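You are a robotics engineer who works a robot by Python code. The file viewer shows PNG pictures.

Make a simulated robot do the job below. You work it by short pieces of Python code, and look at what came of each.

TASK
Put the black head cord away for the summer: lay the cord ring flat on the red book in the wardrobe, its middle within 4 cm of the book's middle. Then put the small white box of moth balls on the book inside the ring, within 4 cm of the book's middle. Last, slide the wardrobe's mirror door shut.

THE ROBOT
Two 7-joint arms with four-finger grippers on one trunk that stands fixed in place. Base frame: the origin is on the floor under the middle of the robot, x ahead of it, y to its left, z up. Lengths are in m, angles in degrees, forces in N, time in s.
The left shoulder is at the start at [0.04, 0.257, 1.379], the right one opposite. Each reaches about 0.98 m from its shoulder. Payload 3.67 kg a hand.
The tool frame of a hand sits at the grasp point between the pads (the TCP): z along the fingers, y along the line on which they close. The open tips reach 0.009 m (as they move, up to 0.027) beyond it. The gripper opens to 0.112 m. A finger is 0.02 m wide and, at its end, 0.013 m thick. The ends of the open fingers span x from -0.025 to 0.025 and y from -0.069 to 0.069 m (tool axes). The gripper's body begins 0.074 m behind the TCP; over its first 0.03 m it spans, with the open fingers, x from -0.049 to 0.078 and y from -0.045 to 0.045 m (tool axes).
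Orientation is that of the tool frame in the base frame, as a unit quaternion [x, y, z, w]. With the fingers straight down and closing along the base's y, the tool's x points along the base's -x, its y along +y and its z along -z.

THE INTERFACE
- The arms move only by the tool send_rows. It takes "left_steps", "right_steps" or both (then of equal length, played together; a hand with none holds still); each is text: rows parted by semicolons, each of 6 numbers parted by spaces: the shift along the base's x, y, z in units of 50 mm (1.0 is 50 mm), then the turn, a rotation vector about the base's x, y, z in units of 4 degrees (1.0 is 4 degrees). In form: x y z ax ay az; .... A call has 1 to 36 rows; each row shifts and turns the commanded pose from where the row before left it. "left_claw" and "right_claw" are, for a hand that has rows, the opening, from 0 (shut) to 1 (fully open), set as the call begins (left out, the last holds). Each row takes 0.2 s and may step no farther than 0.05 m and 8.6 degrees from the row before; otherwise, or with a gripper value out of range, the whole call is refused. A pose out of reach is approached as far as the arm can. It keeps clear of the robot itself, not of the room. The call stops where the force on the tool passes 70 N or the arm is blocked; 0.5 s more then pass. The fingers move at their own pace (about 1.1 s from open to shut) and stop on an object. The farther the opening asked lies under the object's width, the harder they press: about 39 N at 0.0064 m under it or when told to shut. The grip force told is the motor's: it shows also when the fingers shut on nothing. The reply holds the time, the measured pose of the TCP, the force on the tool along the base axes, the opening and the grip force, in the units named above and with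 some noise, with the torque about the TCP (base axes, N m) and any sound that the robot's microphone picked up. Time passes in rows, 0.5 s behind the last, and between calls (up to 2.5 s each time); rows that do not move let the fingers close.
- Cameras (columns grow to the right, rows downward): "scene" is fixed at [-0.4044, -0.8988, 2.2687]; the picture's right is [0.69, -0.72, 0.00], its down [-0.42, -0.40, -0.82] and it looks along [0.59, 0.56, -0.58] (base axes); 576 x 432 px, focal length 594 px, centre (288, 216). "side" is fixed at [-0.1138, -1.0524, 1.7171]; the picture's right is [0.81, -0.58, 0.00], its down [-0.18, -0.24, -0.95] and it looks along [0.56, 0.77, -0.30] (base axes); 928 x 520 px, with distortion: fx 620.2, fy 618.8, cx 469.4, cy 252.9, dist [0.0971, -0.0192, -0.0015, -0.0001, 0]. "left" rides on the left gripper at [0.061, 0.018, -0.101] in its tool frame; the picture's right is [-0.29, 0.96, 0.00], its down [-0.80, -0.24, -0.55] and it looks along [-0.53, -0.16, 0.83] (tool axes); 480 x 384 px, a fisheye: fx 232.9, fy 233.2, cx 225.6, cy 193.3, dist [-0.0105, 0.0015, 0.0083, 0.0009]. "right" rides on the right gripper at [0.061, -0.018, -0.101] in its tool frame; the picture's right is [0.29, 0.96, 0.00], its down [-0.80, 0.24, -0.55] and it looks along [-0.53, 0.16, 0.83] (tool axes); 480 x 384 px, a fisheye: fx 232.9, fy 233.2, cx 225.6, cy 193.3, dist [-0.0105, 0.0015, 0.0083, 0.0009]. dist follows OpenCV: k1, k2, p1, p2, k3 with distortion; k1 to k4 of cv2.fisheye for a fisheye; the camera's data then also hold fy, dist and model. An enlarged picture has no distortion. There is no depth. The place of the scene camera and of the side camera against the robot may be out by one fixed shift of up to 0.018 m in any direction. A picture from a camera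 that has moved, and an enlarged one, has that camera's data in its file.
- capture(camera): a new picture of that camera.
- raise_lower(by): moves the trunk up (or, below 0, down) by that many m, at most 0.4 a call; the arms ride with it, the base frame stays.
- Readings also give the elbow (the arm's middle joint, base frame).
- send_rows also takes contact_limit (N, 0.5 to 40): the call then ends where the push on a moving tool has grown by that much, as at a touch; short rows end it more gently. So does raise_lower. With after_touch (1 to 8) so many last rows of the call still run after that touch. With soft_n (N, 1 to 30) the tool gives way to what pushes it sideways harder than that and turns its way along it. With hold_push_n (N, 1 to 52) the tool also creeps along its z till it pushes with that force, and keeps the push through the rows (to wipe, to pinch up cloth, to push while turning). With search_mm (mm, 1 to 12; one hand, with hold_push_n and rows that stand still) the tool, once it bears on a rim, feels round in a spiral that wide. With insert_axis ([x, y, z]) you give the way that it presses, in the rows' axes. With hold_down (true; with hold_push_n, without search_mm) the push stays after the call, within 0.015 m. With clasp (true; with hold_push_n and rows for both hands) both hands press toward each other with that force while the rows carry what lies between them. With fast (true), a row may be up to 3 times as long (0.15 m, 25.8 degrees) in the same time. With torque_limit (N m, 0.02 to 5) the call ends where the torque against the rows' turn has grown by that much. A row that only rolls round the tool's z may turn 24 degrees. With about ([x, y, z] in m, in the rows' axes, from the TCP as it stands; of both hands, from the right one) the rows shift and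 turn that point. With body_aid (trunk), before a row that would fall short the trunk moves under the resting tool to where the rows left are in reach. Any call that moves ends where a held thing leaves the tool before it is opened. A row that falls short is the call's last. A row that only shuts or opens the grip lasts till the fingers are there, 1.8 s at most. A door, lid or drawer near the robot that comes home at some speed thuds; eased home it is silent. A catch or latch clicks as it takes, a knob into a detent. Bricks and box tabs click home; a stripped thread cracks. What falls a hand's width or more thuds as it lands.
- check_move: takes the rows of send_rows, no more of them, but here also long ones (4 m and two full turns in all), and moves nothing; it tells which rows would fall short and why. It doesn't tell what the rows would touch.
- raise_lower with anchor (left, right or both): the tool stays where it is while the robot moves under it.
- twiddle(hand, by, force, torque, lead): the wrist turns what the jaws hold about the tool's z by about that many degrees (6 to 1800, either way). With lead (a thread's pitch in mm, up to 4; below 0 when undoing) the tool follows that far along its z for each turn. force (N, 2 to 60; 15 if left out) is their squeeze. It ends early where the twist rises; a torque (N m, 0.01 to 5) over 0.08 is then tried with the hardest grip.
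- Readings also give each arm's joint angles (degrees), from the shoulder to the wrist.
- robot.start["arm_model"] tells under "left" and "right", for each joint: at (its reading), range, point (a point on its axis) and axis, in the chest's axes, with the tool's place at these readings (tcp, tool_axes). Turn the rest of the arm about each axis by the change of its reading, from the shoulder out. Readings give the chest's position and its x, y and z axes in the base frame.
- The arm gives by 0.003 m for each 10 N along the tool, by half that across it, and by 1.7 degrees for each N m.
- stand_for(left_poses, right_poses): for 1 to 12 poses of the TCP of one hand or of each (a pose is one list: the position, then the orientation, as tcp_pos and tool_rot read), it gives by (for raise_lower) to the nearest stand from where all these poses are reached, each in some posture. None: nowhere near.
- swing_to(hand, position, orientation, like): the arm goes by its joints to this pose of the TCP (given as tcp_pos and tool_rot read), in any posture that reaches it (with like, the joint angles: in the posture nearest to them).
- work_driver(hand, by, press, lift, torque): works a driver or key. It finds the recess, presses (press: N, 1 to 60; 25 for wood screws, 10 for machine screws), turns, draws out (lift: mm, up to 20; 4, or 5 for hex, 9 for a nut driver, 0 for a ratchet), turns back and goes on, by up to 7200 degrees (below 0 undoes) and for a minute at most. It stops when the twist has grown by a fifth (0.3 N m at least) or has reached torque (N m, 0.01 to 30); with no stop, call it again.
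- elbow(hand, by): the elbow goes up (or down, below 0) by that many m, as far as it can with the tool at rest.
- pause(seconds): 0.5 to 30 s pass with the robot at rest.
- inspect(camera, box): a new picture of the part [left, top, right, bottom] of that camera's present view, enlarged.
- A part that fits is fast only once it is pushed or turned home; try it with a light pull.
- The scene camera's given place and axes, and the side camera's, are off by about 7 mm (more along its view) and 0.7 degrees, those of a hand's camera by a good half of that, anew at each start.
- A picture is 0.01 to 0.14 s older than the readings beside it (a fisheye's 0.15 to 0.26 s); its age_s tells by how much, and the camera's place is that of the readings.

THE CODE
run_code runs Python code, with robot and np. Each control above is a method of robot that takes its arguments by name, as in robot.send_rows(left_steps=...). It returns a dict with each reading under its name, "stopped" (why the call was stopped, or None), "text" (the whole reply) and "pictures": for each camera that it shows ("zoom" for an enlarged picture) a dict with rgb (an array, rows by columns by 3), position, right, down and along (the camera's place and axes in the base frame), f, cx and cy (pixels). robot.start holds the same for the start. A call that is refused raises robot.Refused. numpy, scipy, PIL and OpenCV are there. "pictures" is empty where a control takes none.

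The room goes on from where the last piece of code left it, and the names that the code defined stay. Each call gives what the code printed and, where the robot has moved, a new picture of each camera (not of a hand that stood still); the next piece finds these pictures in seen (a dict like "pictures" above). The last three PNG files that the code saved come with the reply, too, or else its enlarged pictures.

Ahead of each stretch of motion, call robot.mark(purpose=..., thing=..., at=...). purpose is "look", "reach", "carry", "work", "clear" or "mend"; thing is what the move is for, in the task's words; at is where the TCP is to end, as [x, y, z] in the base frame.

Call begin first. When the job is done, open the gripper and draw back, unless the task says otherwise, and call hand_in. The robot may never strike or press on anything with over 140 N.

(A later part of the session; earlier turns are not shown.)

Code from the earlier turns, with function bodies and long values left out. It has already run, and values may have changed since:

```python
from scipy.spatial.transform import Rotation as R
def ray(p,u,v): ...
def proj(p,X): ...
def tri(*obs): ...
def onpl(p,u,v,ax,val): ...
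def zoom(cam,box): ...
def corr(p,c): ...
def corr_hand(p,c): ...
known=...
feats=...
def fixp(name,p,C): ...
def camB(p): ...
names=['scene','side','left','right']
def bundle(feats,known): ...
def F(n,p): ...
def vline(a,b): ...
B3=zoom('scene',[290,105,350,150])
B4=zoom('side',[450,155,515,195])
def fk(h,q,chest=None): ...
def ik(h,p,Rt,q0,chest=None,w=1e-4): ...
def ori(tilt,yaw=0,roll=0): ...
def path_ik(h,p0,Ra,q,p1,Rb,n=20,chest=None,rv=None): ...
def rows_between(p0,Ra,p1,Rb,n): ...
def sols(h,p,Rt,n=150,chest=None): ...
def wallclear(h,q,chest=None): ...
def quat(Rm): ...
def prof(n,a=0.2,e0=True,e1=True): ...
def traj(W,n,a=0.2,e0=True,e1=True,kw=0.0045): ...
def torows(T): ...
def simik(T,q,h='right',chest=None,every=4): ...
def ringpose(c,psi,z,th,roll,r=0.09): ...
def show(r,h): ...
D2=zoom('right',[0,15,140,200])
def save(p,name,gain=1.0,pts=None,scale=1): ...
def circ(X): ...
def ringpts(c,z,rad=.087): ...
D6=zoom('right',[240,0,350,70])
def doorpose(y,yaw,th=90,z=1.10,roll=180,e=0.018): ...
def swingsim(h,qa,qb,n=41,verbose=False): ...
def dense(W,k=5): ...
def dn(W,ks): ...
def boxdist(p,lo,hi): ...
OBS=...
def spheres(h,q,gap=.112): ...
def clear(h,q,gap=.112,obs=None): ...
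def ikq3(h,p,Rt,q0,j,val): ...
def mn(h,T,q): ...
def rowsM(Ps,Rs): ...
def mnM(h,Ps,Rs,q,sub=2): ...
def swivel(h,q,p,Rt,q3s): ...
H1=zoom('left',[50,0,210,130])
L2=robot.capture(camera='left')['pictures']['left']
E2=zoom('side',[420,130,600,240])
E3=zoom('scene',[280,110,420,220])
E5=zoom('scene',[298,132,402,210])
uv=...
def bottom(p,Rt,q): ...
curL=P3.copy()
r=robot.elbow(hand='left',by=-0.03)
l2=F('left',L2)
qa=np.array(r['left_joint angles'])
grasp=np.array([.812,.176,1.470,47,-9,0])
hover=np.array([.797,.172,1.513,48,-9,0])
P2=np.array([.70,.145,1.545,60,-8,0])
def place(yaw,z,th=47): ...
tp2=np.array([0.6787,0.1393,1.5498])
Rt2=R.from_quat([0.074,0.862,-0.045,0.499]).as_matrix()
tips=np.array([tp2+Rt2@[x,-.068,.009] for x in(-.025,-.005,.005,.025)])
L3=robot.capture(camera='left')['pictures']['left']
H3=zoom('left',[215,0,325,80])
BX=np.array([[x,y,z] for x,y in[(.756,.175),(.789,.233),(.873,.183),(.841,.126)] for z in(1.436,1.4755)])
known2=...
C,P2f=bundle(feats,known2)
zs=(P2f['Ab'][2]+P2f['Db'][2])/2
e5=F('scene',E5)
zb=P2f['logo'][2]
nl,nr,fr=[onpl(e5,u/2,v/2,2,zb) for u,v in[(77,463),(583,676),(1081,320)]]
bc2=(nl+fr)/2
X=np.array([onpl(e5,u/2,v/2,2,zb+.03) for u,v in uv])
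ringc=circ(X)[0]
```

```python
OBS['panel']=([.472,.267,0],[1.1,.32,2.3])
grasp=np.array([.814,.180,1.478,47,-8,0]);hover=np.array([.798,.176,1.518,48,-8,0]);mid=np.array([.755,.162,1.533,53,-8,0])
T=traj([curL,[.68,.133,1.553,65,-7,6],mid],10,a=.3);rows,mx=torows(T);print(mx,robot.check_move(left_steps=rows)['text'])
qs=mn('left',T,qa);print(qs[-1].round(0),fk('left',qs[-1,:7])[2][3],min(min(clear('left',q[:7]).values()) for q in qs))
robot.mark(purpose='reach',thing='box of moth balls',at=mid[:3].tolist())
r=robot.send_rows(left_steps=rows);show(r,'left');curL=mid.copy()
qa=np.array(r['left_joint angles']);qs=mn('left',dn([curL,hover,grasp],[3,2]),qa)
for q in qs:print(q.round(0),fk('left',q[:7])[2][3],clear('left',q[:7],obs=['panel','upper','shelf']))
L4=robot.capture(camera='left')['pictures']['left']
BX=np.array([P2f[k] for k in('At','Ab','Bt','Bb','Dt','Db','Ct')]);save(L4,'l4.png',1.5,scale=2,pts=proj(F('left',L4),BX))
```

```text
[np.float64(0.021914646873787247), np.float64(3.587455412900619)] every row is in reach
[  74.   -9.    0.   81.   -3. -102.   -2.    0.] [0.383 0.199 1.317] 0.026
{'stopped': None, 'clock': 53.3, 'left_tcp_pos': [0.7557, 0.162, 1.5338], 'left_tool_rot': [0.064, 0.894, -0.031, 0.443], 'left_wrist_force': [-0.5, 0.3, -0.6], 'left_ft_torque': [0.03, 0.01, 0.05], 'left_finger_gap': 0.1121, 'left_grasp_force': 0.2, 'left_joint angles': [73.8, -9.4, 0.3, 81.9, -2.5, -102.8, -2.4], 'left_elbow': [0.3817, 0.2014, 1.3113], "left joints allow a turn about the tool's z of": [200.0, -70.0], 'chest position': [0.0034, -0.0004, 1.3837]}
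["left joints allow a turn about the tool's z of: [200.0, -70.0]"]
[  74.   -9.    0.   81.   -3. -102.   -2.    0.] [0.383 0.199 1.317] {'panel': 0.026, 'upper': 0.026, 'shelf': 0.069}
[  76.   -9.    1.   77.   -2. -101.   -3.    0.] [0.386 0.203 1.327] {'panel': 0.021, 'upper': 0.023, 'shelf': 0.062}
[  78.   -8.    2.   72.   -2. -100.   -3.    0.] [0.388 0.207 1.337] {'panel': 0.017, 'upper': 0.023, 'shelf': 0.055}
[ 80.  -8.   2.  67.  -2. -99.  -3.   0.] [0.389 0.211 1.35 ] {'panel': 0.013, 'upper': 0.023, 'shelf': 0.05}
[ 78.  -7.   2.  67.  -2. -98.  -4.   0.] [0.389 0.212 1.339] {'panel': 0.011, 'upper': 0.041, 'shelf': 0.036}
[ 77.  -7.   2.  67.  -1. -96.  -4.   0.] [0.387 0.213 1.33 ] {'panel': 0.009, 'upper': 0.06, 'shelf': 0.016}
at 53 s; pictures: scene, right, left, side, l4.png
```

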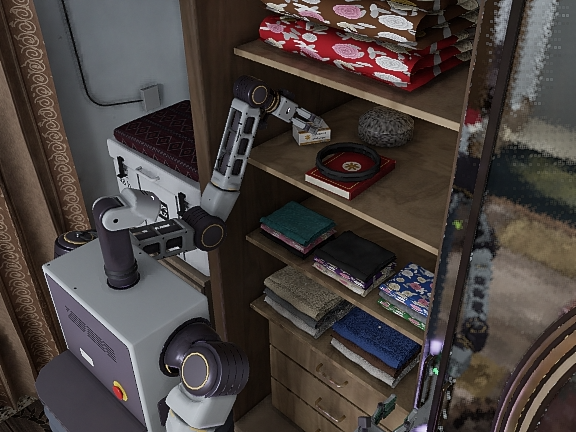

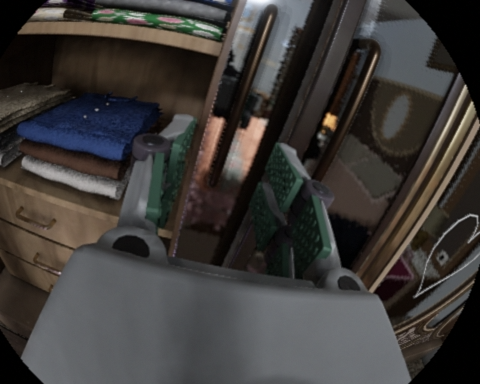

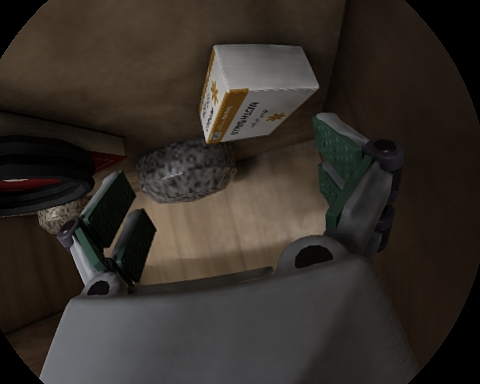

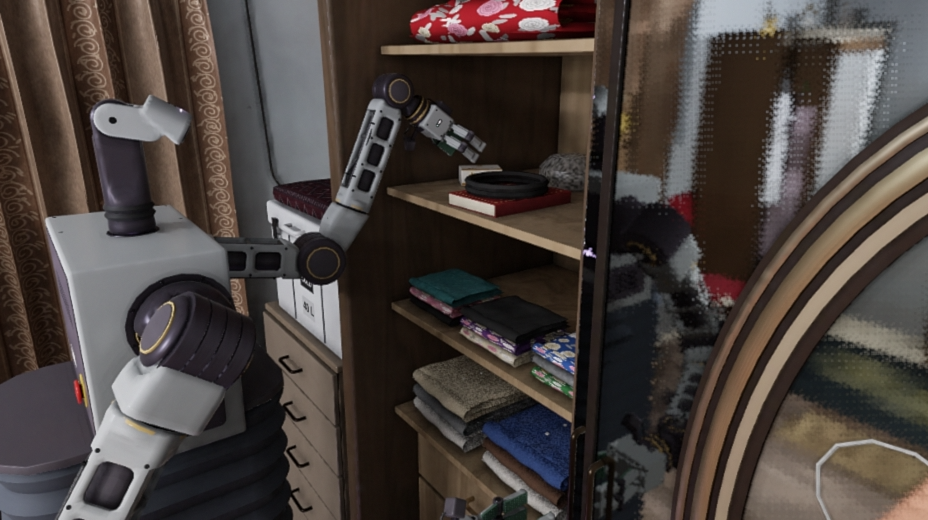

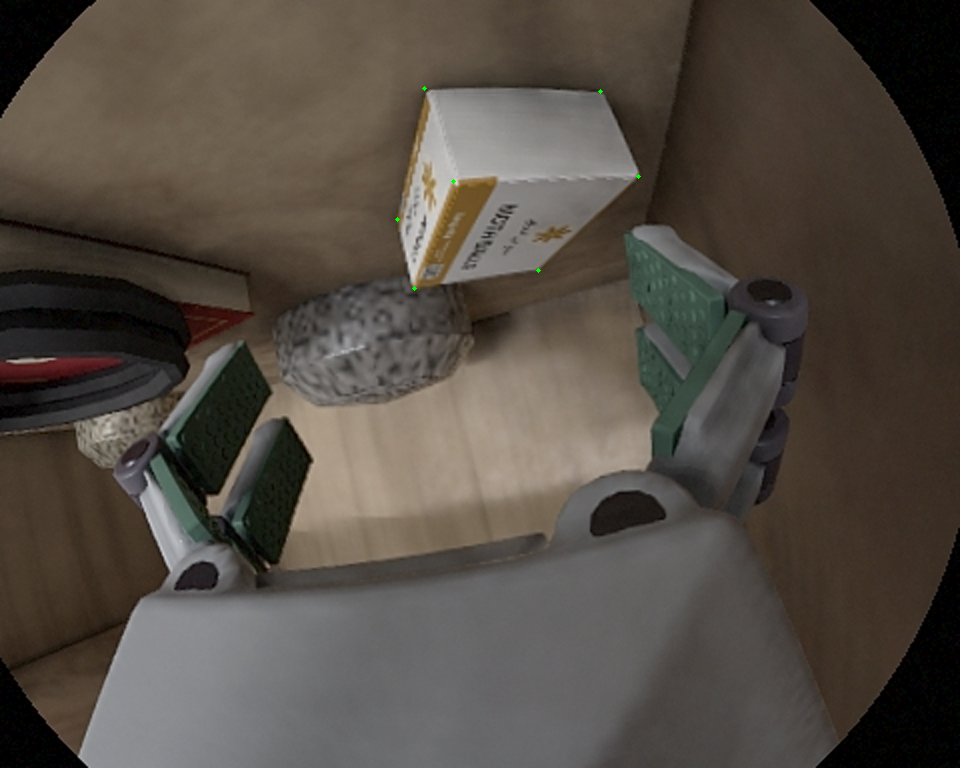

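```python
grasp=np.array([.815,.1815,1.478,47,-8,0]);hover=np.array([.802,.180,1.513,48,-8,0])
T=traj([curL,hover,grasp],9,a=.35);rows,mx=torows(T);print(mx,robot.check_move(left_steps=rows)['text']);print(T)
robot.mark(purpose='reach',thing='box of moth balls',at=grasp[:3].tolist())
r=robot.send_rows(left_steps=rows);show(r,'left');curL=grasp.copy()
L5=robot.capture(camera='left')['pictures']['left'];save(L5,'l5.png',1.5,scale=2,pts=proj(F('left',L5),BX))
E6=zoom('scene',[265,95,355,160]);save(E6,'e6.png',1.5,scale=1.5)
```

```text
[np.float64(0.013867372073851948), np.float64(1.3521586628215196)] every row is in reach
[[ 0.755  0.162  1.533 53.    -8.     0.   ]
 [ 0.759  0.164  1.533 52.58  -8.     0.   ]
 [ 0.769  0.168  1.532 51.482 -8.     0.   ]
 [ 0.781  0.173  1.528 50.13  -8.     0.   ]
 [ 0.792  0.177  1.522 48.972 -8.     0.   ]
 [ 0.8    0.18   1.515 48.142 -8.     0.   ]
 [ 0.807  0.181  1.506 47.591 -8.     0.   ]
 [ 0.812  0.181  1.493 47.186 -8.     0.   ]
 [ 0.814  0.181  1.482 47.023 -8.     0.   ]
 [ 0.815  0.181  1.478 47.    -8.     0.   ]]
{'stopped': None, 'clock': 55.4, 'left_tcp_pos': [0.8163, 0.1832, 1.4774], 'left_tool_rot': [0.065, 0.914, -0.028, 0.4], 'left_wrist_force': [0.5, -0.3, -0.9], 'left_ft_torque': [-0.01, 0.03, 0.0], 'left_finger_gap': 0.1121, 'left_grasp_force': 0.1, 'left_joint angles': [75.5, -6.9, 2.0, 68.2, -1.1, -96.3, -4.2], 'left_elbow': [0.3858, 0.2166, 1.3221], "left joints allow a turn about the tool's z of": [190.0, -120.0], 'chest position': [0.0036, -0.0002, 1.3837]}
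["left joints allow a turn about the tool's z of: [190.0, -120.0]"]
at 55 s; pictures: scene, right, left, side, l5.png, e6.png
```

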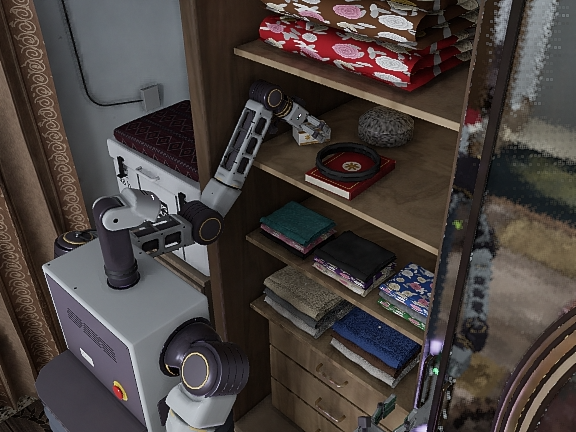

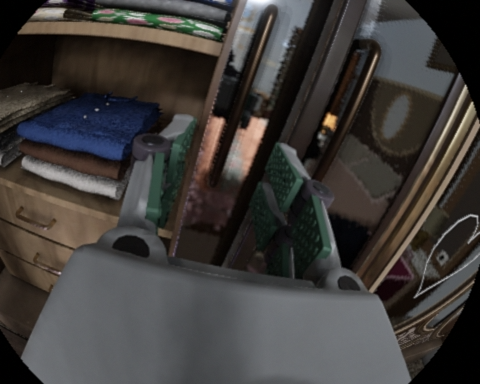

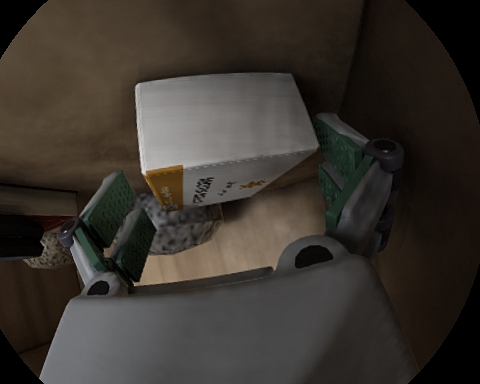

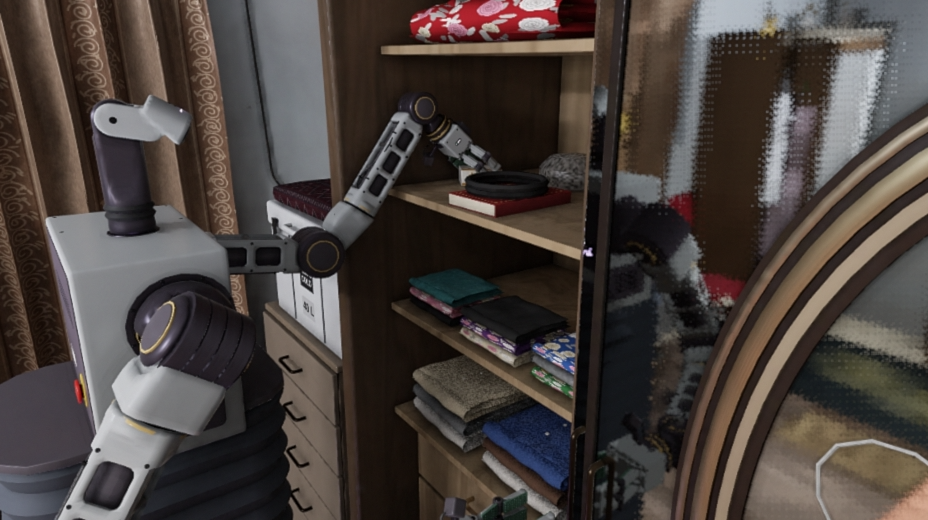

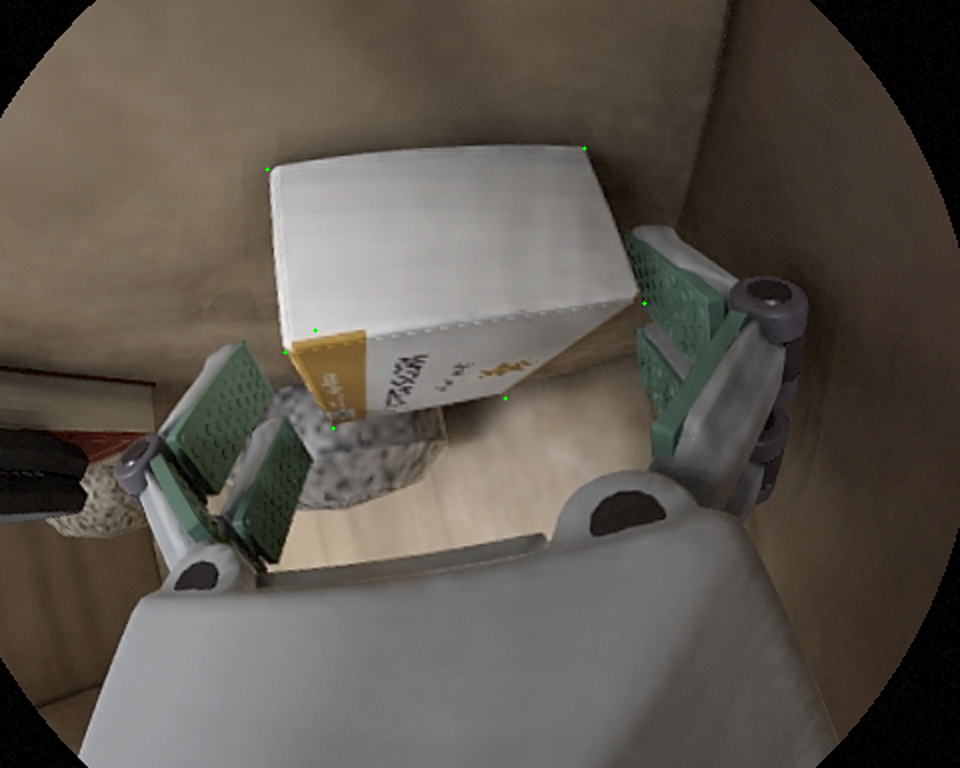

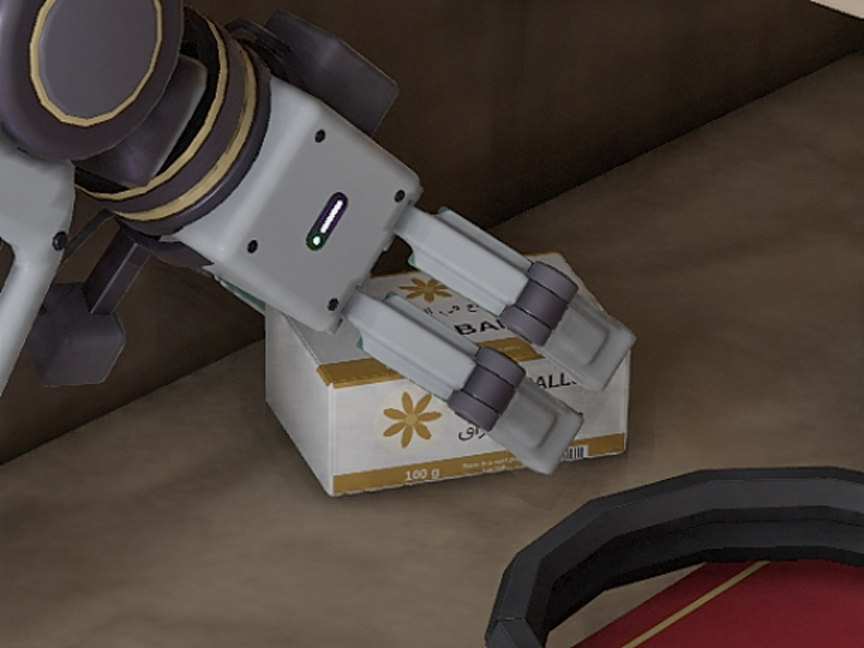

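```python
robot.mark(purpose='reach',thing='box of moth balls',at=grasp[:3].tolist())
r=robot.send_rows(left_steps='0 0 0 0 0 0',left_claw=0.0635/0.112);show(r,'left')
L5=robot.capture(camera='left')['pictures']['left'];save(L5,'l5.png',1.5,scale=2)
E6=zoom('scene',[265,95,355,160]);save(E6,'e6.png',1.5,scale=1.5)
```

```text
{'stopped': None, 'clock': 56.4, 'left_tcp_pos': [0.8148, 0.1841, 1.4788], 'left_tool_rot': [0.065, 0.914, -0.026, 0.399], 'left_wrist_force': [-1.6, 0.8, 4.3], 'left_mean force': [-0.37, 0.18, 2.06], 'left_ft_torque': [0.25, 0.04, -0.01], 'left_finger_gap': 0.0687, 'left_grasp_force': 30.4, 'left_joint angles': [75.8, -6.8, 1.9, 67.9, -1.1, -96.5, -4.2], 'left_elbow': [0.3864, 0.2173, 1.3269], "left joints allow a turn about the tool's z of": [190.0, -120.0], 'chest position': [0.0044, -0.0008, 1.3831]}
["left joints allow a turn about the tool's z of: [190.0, -120.0]"]
at 56 s; pictures: scene, left, side, l5.png, e6.png
```

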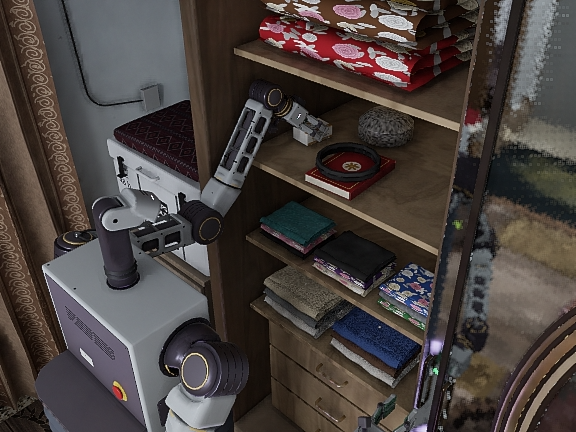

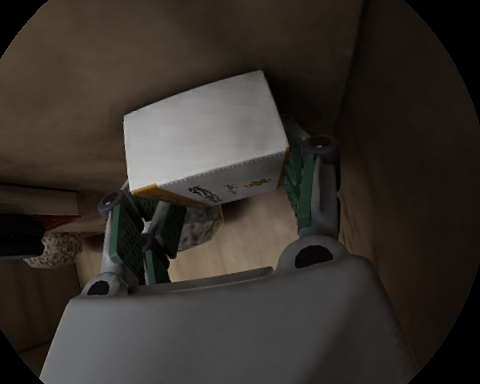

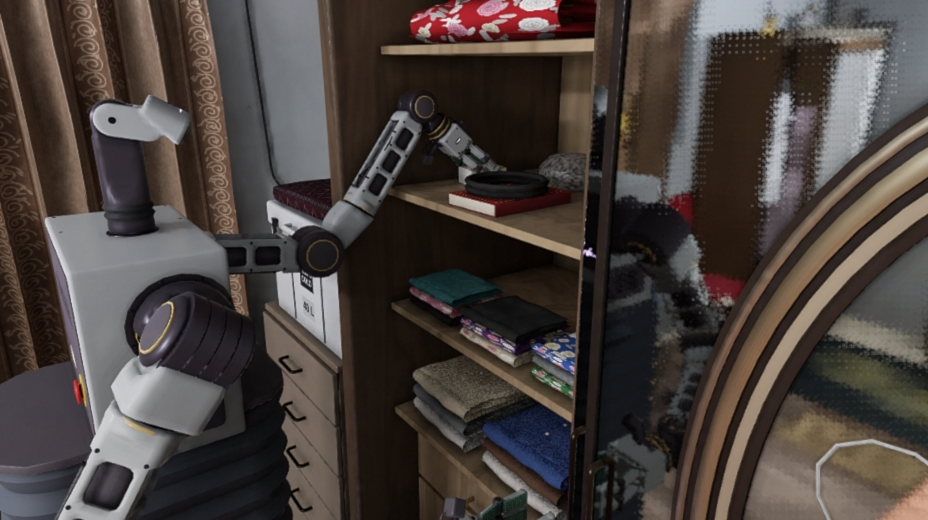

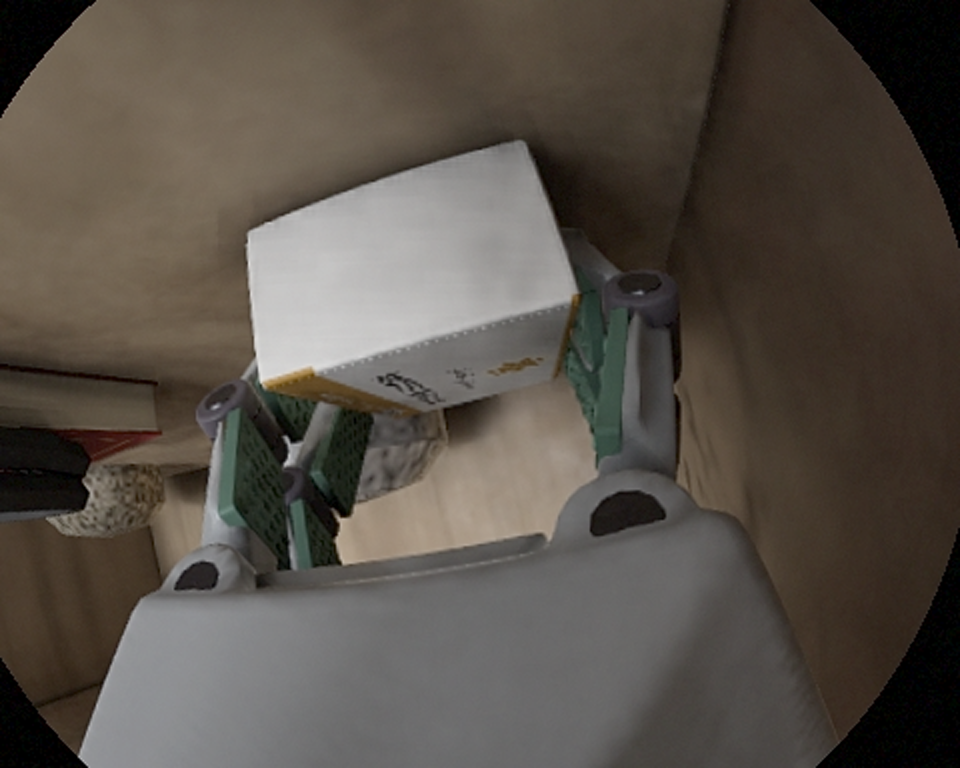

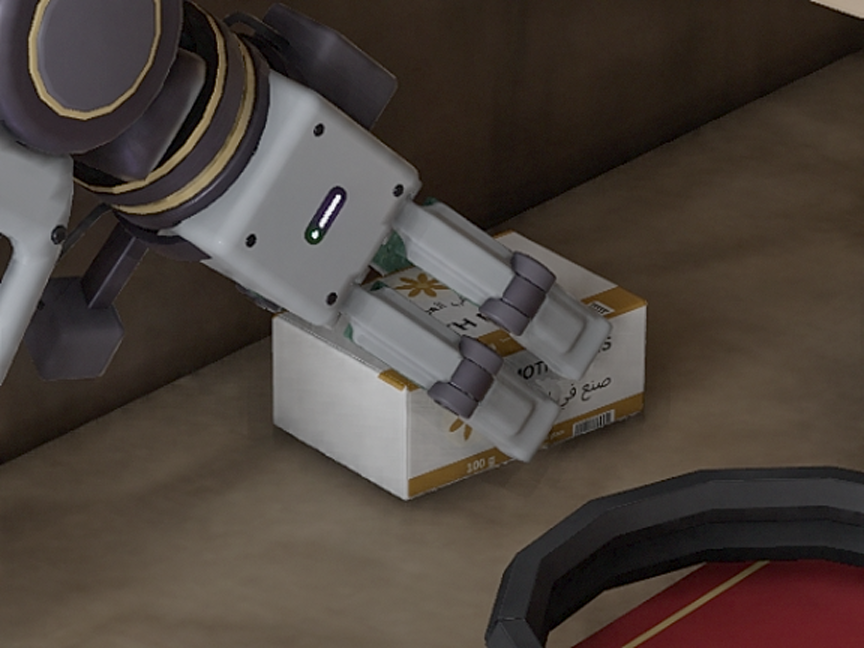

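```python
e6=F('scene',E6);ztop=P2f['At'][2]
cs=np.array([onpl(e6,u/1.5,v/1.5,2,ztop) for u,v in[(407,388),(646,303),(510,232),(275,315)]]);print(cs,cs.mean(0),np.degrees(np.arctan2(*(cs[1]-cs[0])[[1,0]])))
off=cs.mean(0)[:2]-np.array(r['left_tcp_pos'][:2]);print('offset',off)
tgt=0.7*ringc+0.3*bc2[:2];yawp=-18
def rot2(v,a):a=np.radians(a);return np.array([[np.cos(a),-np.sin(a)],[np.sin(a),np.cos(a)]])@v
pxy=tgt-rot2(off,yawp+8);print(tgt,pxy)
above=np.r_[pxy+[-.003,0],1.548,51,yawp,0]
W=[curL,[.80,.174,1.508,47.5,-8,0],[.745,.145,1.538,51,-10,0],[.715,.09,1.552,52,-13,0],above]
T=traj(W,15,a=.25);rows,mx=torows(T);print(mx,robot.check_move(left_steps=rows)['text'])
qa=np.array(r['left_joint angles']);qs=mn('left',T,qa)
for w,q in zip(T,qs):print(w,q.round(0),clear('left',q[:7],.069,['panel','upper','ring']))
```

```text
[[0.771 0.158 1.479]
 [0.866 0.142 1.479]
 [0.876 0.208 1.479]
 [0.78  0.223 1.479]] [0.823 0.183 1.479] -9.511267847505906
offset [ 0.008 -0.001]
[ 0.721 -0.041] [ 0.713 -0.038]
[np.float64(0.025293324230351844), np.float64(1.6982098334213631)] every row is in reach
[ 0.815  0.181  1.478 47.    -8.     0.   ] [ 77.  -7.   2.  66.  -1. -96.  -4.   0.] {'panel': 0.008, 'upper': 0.06, 'ring': 0.076}
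[ 0.813  0.181  1.483 47.028 -8.     0.   ] [ 77.  -7.   2.  66.  -1. -96.  -4.   0.] {'panel': 0.009, 'upper': 0.055, 'ring': 0.076}
[ 0.807  0.178  1.497 47.21  -8.     0.   ] [ 78.  -7.   2.  66.  -1. -97.  -3.   0.] {'panel': 0.011, 'upper': 0.042, 'ring': 0.073}
[ 0.796  0.172  1.512 47.675 -8.026  0.   ] [ 79.  -8.   2.  68.  -2. -99.  -3.   0.] {'panel': 0.015, 'upper': 0.028, 'ring': 0.07}
[ 0.777  0.164  1.524 48.919 -8.528  0.   ] [  78.   -9.    1.   73.   -2. -102.   -3.    0.] {'panel': 0.021, 'upper': 0.02, 'ring': 0.064}
[ 0.756  0.153  1.533 50.376 -9.399  0.   ] [  76.  -10.    0.   78.   -2. -104.   -3.    0.] {'panel': 0.028, 'upper': 0.016, 'ring': 0.056}
[  0.74    0.14    1.54   51.189 -10.313   0.   ] [  76.  -11.   -0.   81.   -2. -106.   -2.    0.] {'panel': 0.037, 'upper': 0.017, 'ring': 0.048}
[  0.726   0.12    1.547  51.688 -11.436   0.   ] [  76.  -12.   -1.   83.   -2. -107.   -1.    0.] {'panel': 0.05, 'upper': 0.021, 'ring': 0.038}
[  0.716   0.098   1.552  51.976 -12.626   0.   ] [  76.  -14.   -2.   83.   -2. -107.   -1.    0.] {'panel': 0.064, 'upper': 0.025, 'ring': 0.033}
[  0.714   0.075   1.552  51.998 -13.67    0.   ] [  76.  -15.   -3.   83.   -2. -107.    0.    0.] {'panel': 0.075, 'upper': 0.026, 'ring': 0.032}
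[  0.712   0.053   1.552  51.968 -14.67    0.   ] [  76.  -17.   -4.   82.   -2. -106.    1.    0.] {'panel': 0.084, 'upper': 0.027, 'ring': 0.032}
[  0.711   0.029   1.552  51.873 -15.637   0.   ] [  76.  -19.   -5.   80.   -2. -105.    2.    0.] {'panel': 0.093, 'upper': 0.027, 'ring': 0.032}
[  0.71    0.005   1.551  51.673 -16.56    0.   ] [  77.  -20.   -6.   78.   -3. -105.    3.    0.] {'panel': 0.103, 'upper': 0.027, 'ring': 0.031}
[  0.71   -0.017   1.55   51.383 -17.327   0.   ] [  78.  -22.   -7.   76.   -3. -104.    4.    0.] {'panel': 0.111, 'upper': 0.026, 'ring': 0.03}
[  0.71   -0.032   1.548  51.112 -17.827   0.   ] [  78.  -22.   -8.   75.   -3. -103.    5.    0.] {'panel': 0.116, 'upper': 0.026, 'ring': 0.029}
[  0.71   -0.038   1.548  51.    -18.      0.   ] [  78.  -23.   -8.   74.   -2. -103.    6.    0.] {'panel': 0.118, 'upper': 0.025, 'ring': 0.028}
at 56 s; pictures: scene, side
```

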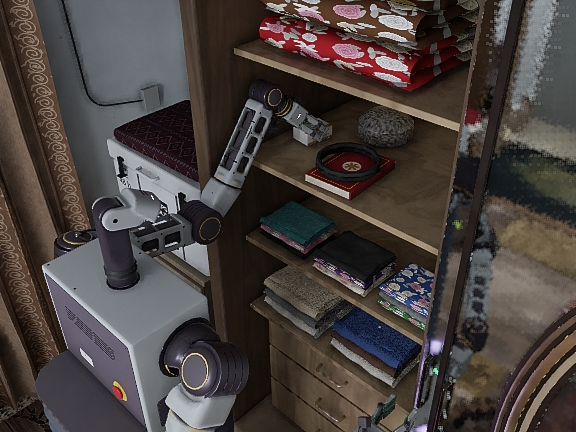

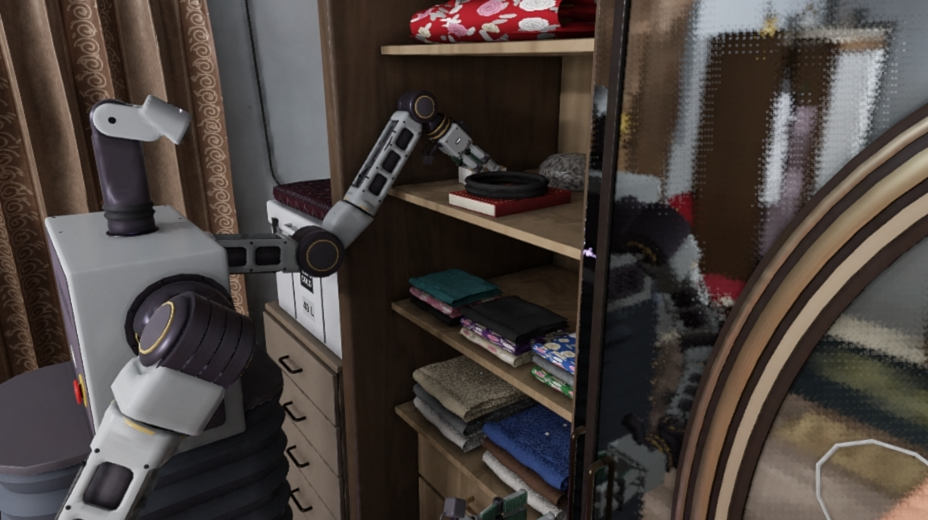

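```python
robot.mark(purpose='carry',thing='box of moth balls',at=above[:3].tolist())
r=robot.send_rows(left_steps=rows);show(r,'left');curL=above.copy()
E7=zoom('scene',[298,120,402,210]);E8=zoom('side',[420,110,600,230]);save(E7,'e7.png',1.6,scale=2);save(E8,'e8.png',1.6)
```

```text
{'stopped': None, 'clock': 59.9, 'left_tcp_pos': [0.7099, -0.0386, 1.5474], 'left_tool_rot': [0.141, 0.891, -0.067, 0.426], 'left_wrist_force': [-0.1, 0.1, -1.4], 'left_ft_torque': [-0.03, 0.01, 0.0], 'left_finger_gap': 0.0687, 'left_grasp_force': 29.6, 'left_joint angles': [81.3, -9.7, -23.1, 75.6, 17.0, -101.6, 17.7], 'left_elbow': [0.3852, 0.1832, 1.3574], "left joints allow a turn about the tool's z of": [210.0, -80.0], 'chest position': [0.0055, -0.0019, 1.3829]}
["left joints allow a turn about the tool's z of: [210.0, -80.0]"]
at 60 s; pictures: scene, right, left, side, e7.png, e8.png
```

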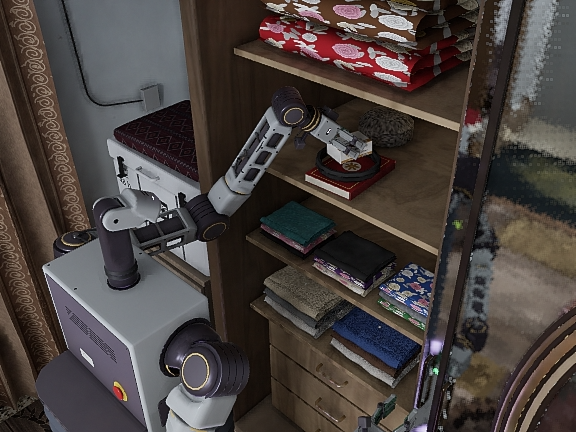

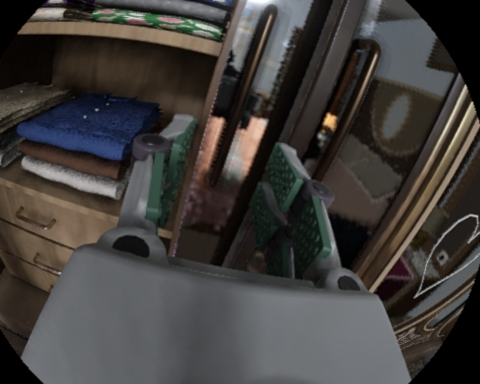

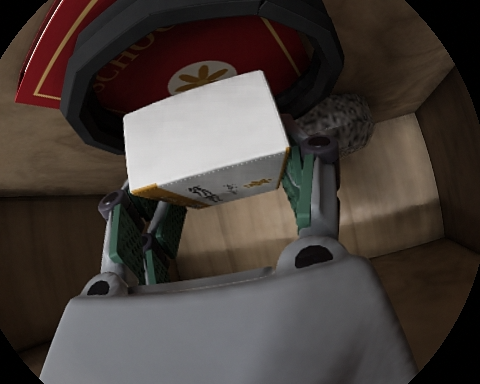

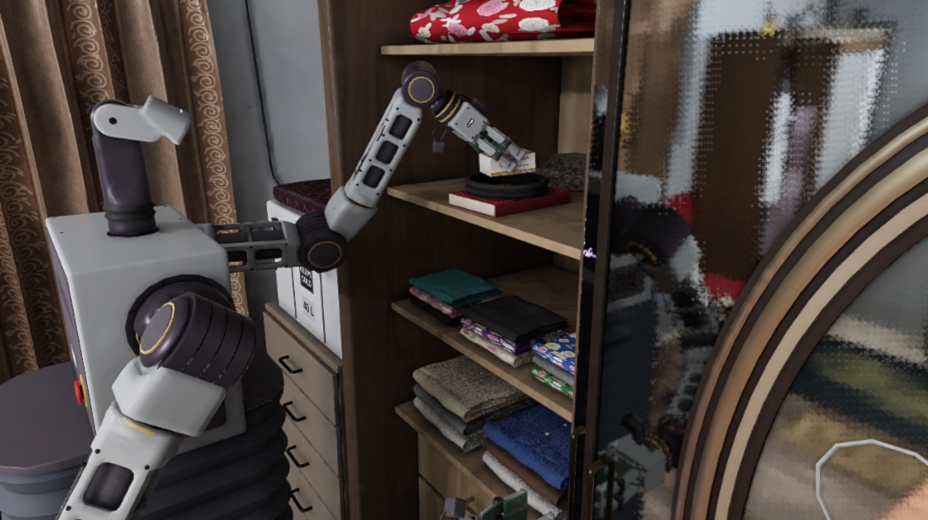

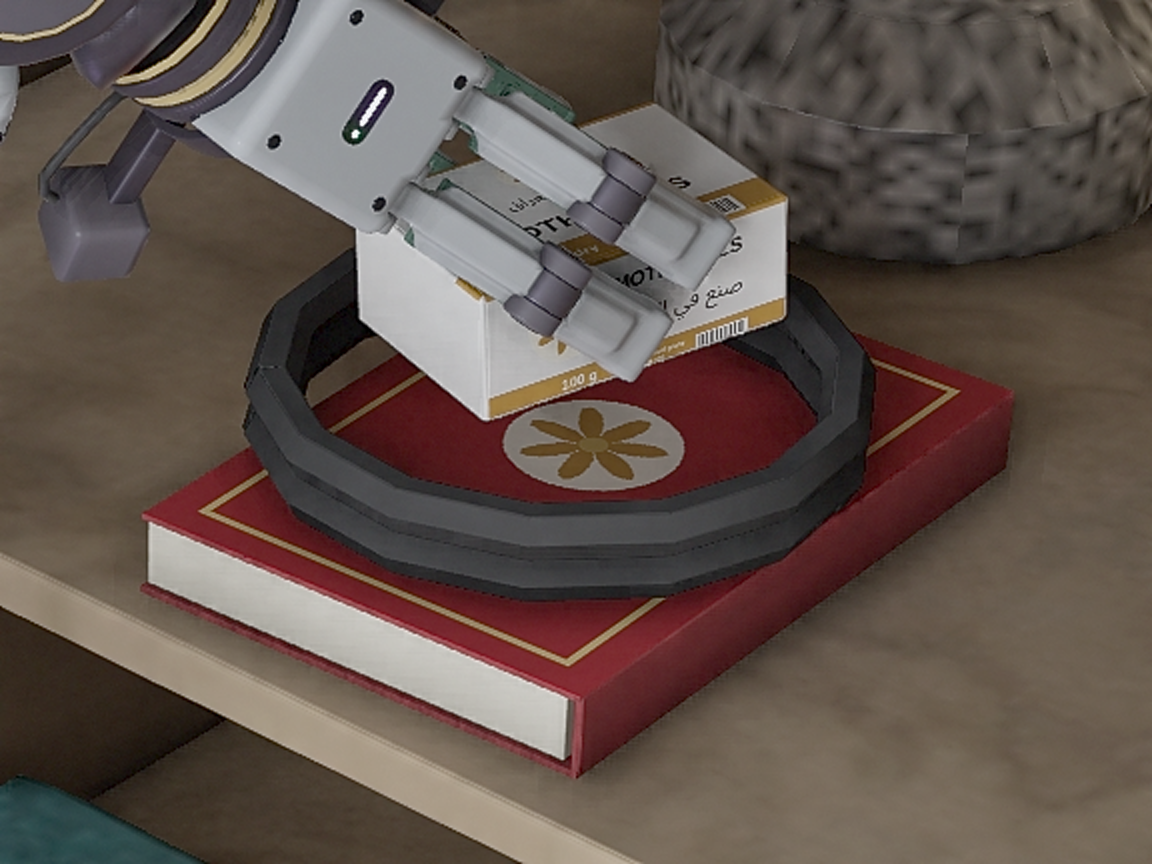

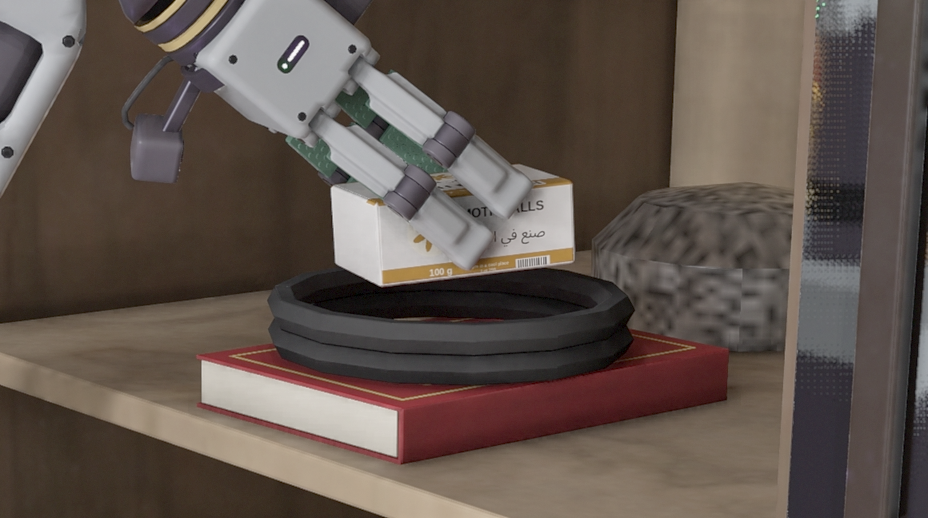

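```python
e7,e8=F('scene',E7),F('side',E8)
Ab=tri((e7,487/2,421/2),(e8,382,286));Db=tri((e7,786/2,319/2),(e8,575,262));Bb=tri((e7,359/2,319/2),(e8,335,264));print(Ab,Db,Bb,(Db[0]+Bb[0])/2,ringc)
print('book corner',tri((e7,582/2,699/2),(e8,403,406)))
dn_=np.r_[pxy,1.5045,47,yawp,0]
T=traj([curL,dn_],7,a=.45);rows,mx=torows(T);print(mx,robot.check_move(left_steps=rows)['text'])
cb=(Db[0]+Bb[0])/2
if np.linalg.norm(cb[:2]-ringc)<0.008:
    robot.mark(purpose='carry',thing='box of moth balls',at=dn_[:3].tolist())
    r=robot.send_rows(left_steps=rows+';0 0 0 0 0 0;0 0 0 0 0 0');show(r,'left');curL=dn_.copy()
    E7=zoom('scene',[298,120,402,210]);E8=zoom('side',[420,110,600,230]);save(E7,'e7.png',1.6,scale=2);save(E8,'e8.png',1.6)
```

```text
(array([ 0.664, -0.057,  1.506]), [0.0, 0.0]) (array([ 0.755, -0.089,  1.513]), [0.0004, 0.0004]) (array([0.683, 0.006, 1.506]), [0.0002, 0.0002]) [ 0.719 -0.042  1.51 ] [ 0.719 -0.039]
book corner (array([ 0.622, -0.127,  1.466]), [0.0005, 0.0005])
[np.float64(0.009180198369492878), np.float64(0.8421557990202744)] every row is in reach
{'stopped': None, 'clock': 61.8, 'left_tcp_pos': [0.7131, -0.039, 1.5048], 'left_tool_rot': [0.144, 0.905, -0.06, 0.395], 'left_wrist_force': [0.8, 0.8, 4.0], 'left_mean force': [1.1, -0.13, 2.87], 'left_ft_torque': [0.12, -0.12, -0.04], 'left_finger_gap': 0.0687, 'left_grasp_force': 30.0, 'left_joint angles': [77.8, -9.4, -24.0, 76.3, 17.1, -102.7, 17.6], 'left_elbow': [0.3844, 0.186, 1.3369], "left joints allow a turn about the tool's z of": [210.0, -80.0], 'chest position': [0.005, -0.002, 1.383]}
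["left joints allow a turn about the tool's z of: [210.0, -80.0]"]
at 62 s; pictures: scene, left, side, e7.png, e8.png
```

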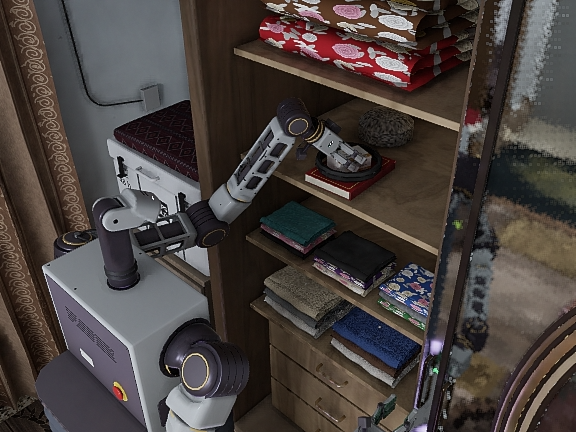

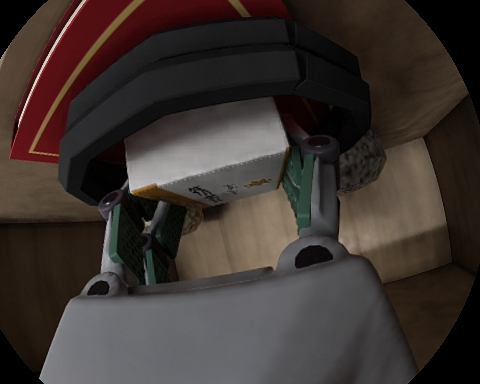

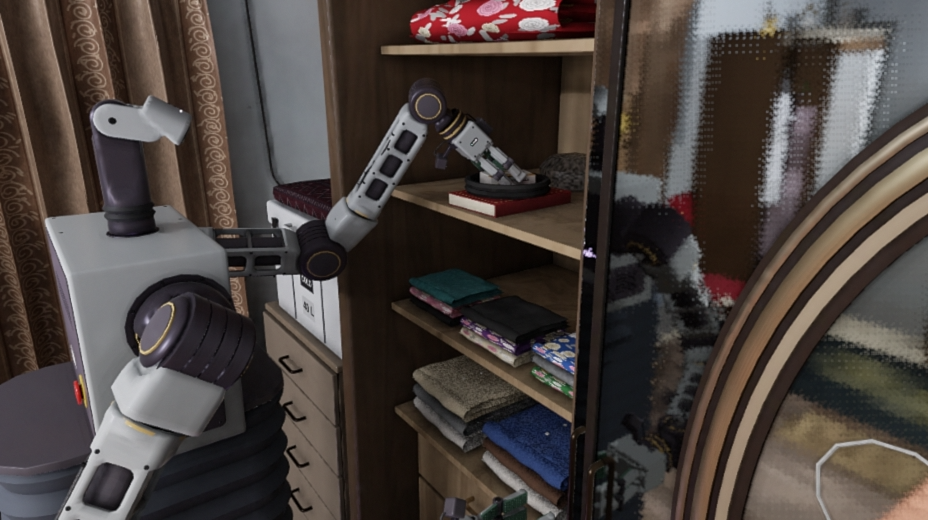

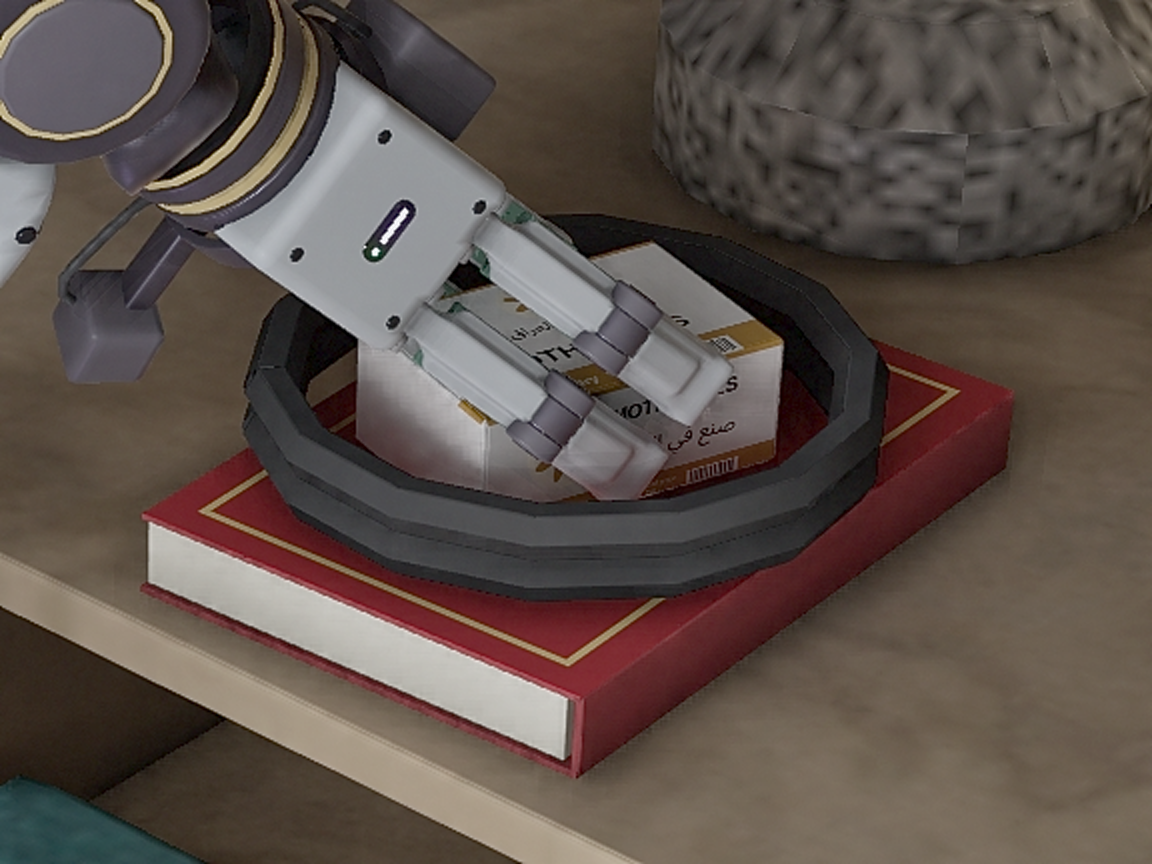

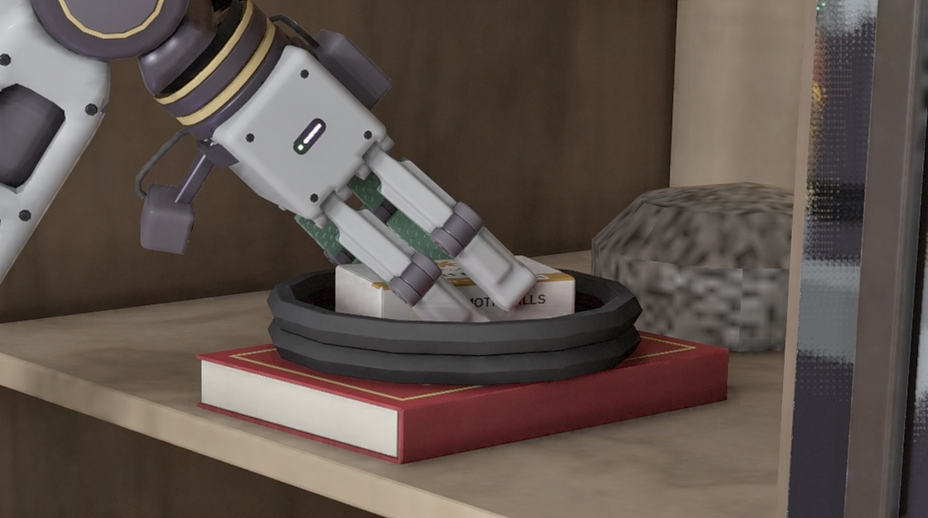

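```python
qa=np.array(r['left_joint angles'])
OBS['ring']=([.625,-.135,1.436],[.84,.056,1.505])
rest=np.array([.43,.03,1.66,95,-42,0])
W=[curL,[.688,-.030,1.548,49,-18,0],[.60,-.012,1.59,65,-23,0],rest]
TL=traj(W,16,a=.3);rowsL,mx=torows(TL);print(mx,robot.check_move(left_steps=rowsL)['text'])
qs=mn('left',TL,qa)
for w,q in zip(TL,qs):print(w,q.round(0),fk('left',q[:7])[2][3],clear('left',q[:7],.084,['panel','upper']))
print('max x',(spheres('left',qs[-1,:7],.084)[0][:,0]+spheres('left',qs[-1,:7],.084)[1]).max())
```

```text
[np.float64(0.027580139190597854), np.float64(5.3811127054451315)] every row is in reach
[  0.713  -0.038   1.504  47.    -18.      0.   ] [  78.  -10.  -24.   75.   17. -102.   17.    0.] [0.384 0.184 1.339] {'panel': 0.053, 'upper': 0.043}
[  0.711  -0.037   1.51   47.09  -18.      0.   ] [  79.  -10.  -24.   75.   17. -103.   17.    0.] [0.384 0.184 1.342] {'panel': 0.053, 'upper': 0.04}
[  0.703  -0.035   1.525  47.553 -18.      0.   ] [  80.  -10.  -23.   75.   18. -104.   18.    0.] [0.385 0.184 1.35 ] {'panel': 0.052, 'upper': 0.033}
[  0.691  -0.031   1.545  48.702 -18.      0.   ] [  81.  -10.  -23.   77.   18. -106.   18.    0.] [0.386 0.185 1.357] {'panel': 0.051, 'upper': 0.033}
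[  0.672  -0.026   1.559  51.09  -18.326   0.   ] [  81.   -9.  -22.   82.   18. -107.   18.    0.] [0.386 0.188 1.353] {'panel': 0.048, 'upper': 0.049}
[  0.649  -0.022   1.571  55.415 -19.546   0.   ] [  78.   -8.  -22.   89.   18. -107.   19.    0.] [0.386 0.194 1.339] {'panel': 0.045, 'upper': 0.067}
[  0.623  -0.017   1.581  60.509 -21.281   0.   ] [  76.   -7.  -22.   97.   18. -107.   19.    0.] [0.384 0.201 1.322] {'panel': 0.042, 'upper': 0.069}
[  0.599  -0.012   1.591  65.225 -23.092   0.   ] [  73.   -6.  -22.  104.   18. -106.   19.    0.] [0.383 0.206 1.309] {'panel': 0.04, 'upper': 0.08}
[  0.575  -0.006   1.601  69.434 -24.951   0.   ] [  72.   -6.  -21.  109.   18. -106.   18.    0.] [0.381 0.209 1.299] {'panel': 0.04, 'upper': 0.096}
[  0.552  -0.001   1.611  73.613 -27.056   0.   ] [  70.   -5.  -20.  114.   19. -105.   18.    0.] [0.379 0.212 1.29 ] {'panel': 0.04, 'upper': 0.102}
[  0.528   0.005   1.621  77.758 -29.402   0.   ] [  69.   -5.  -19.  119.   20. -104.   17.    0.] [0.377 0.213 1.282] {'panel': 0.041, 'upper': 0.098}
[  0.505   0.01    1.631  81.866 -31.984   0.   ] [  68.   -6.  -17.  123.   22. -102.   17.    0.] [0.375 0.213 1.275] {'panel': 0.043, 'upper': 0.1}
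[  0.482   0.016   1.64   85.914 -34.781   0.   ] [  66.   -6.  -16.  127.   24. -101.   16.    0.] [0.372 0.211 1.268] {'panel': 0.046, 'upper': 0.107}
[  0.461   0.022   1.648  89.581 -37.535   0.   ] [  65.   -7.  -14.  130.   26. -100.   15.    0.] [0.37  0.209 1.262] {'panel': 0.05, 'upper': 0.117}
[  0.444   0.026   1.655  92.492 -39.874   0.   ] [ 64.  -7. -13. 132.  28. -98.  15.   0.] [0.368 0.205 1.257] {'panel': 0.053, 'upper': 0.127}
[  0.434   0.029   1.659  94.358 -41.446   0.   ] [ 64.  -8. -12. 134.  29. -98.  15.   0.] [0.366 0.203 1.254] {'panel': 0.056, 'upper': 0.135}
[  0.43   0.03   1.66  95.   -42.     0.  ] [ 64.  -8. -11. 134.  29. -97.  15.   0.] [0.366 0.202 1.253] {'panel': 0.056, 'upper': 0.137}
max x 0.4781224599109208
at 62 s; pictures: scene, side
```

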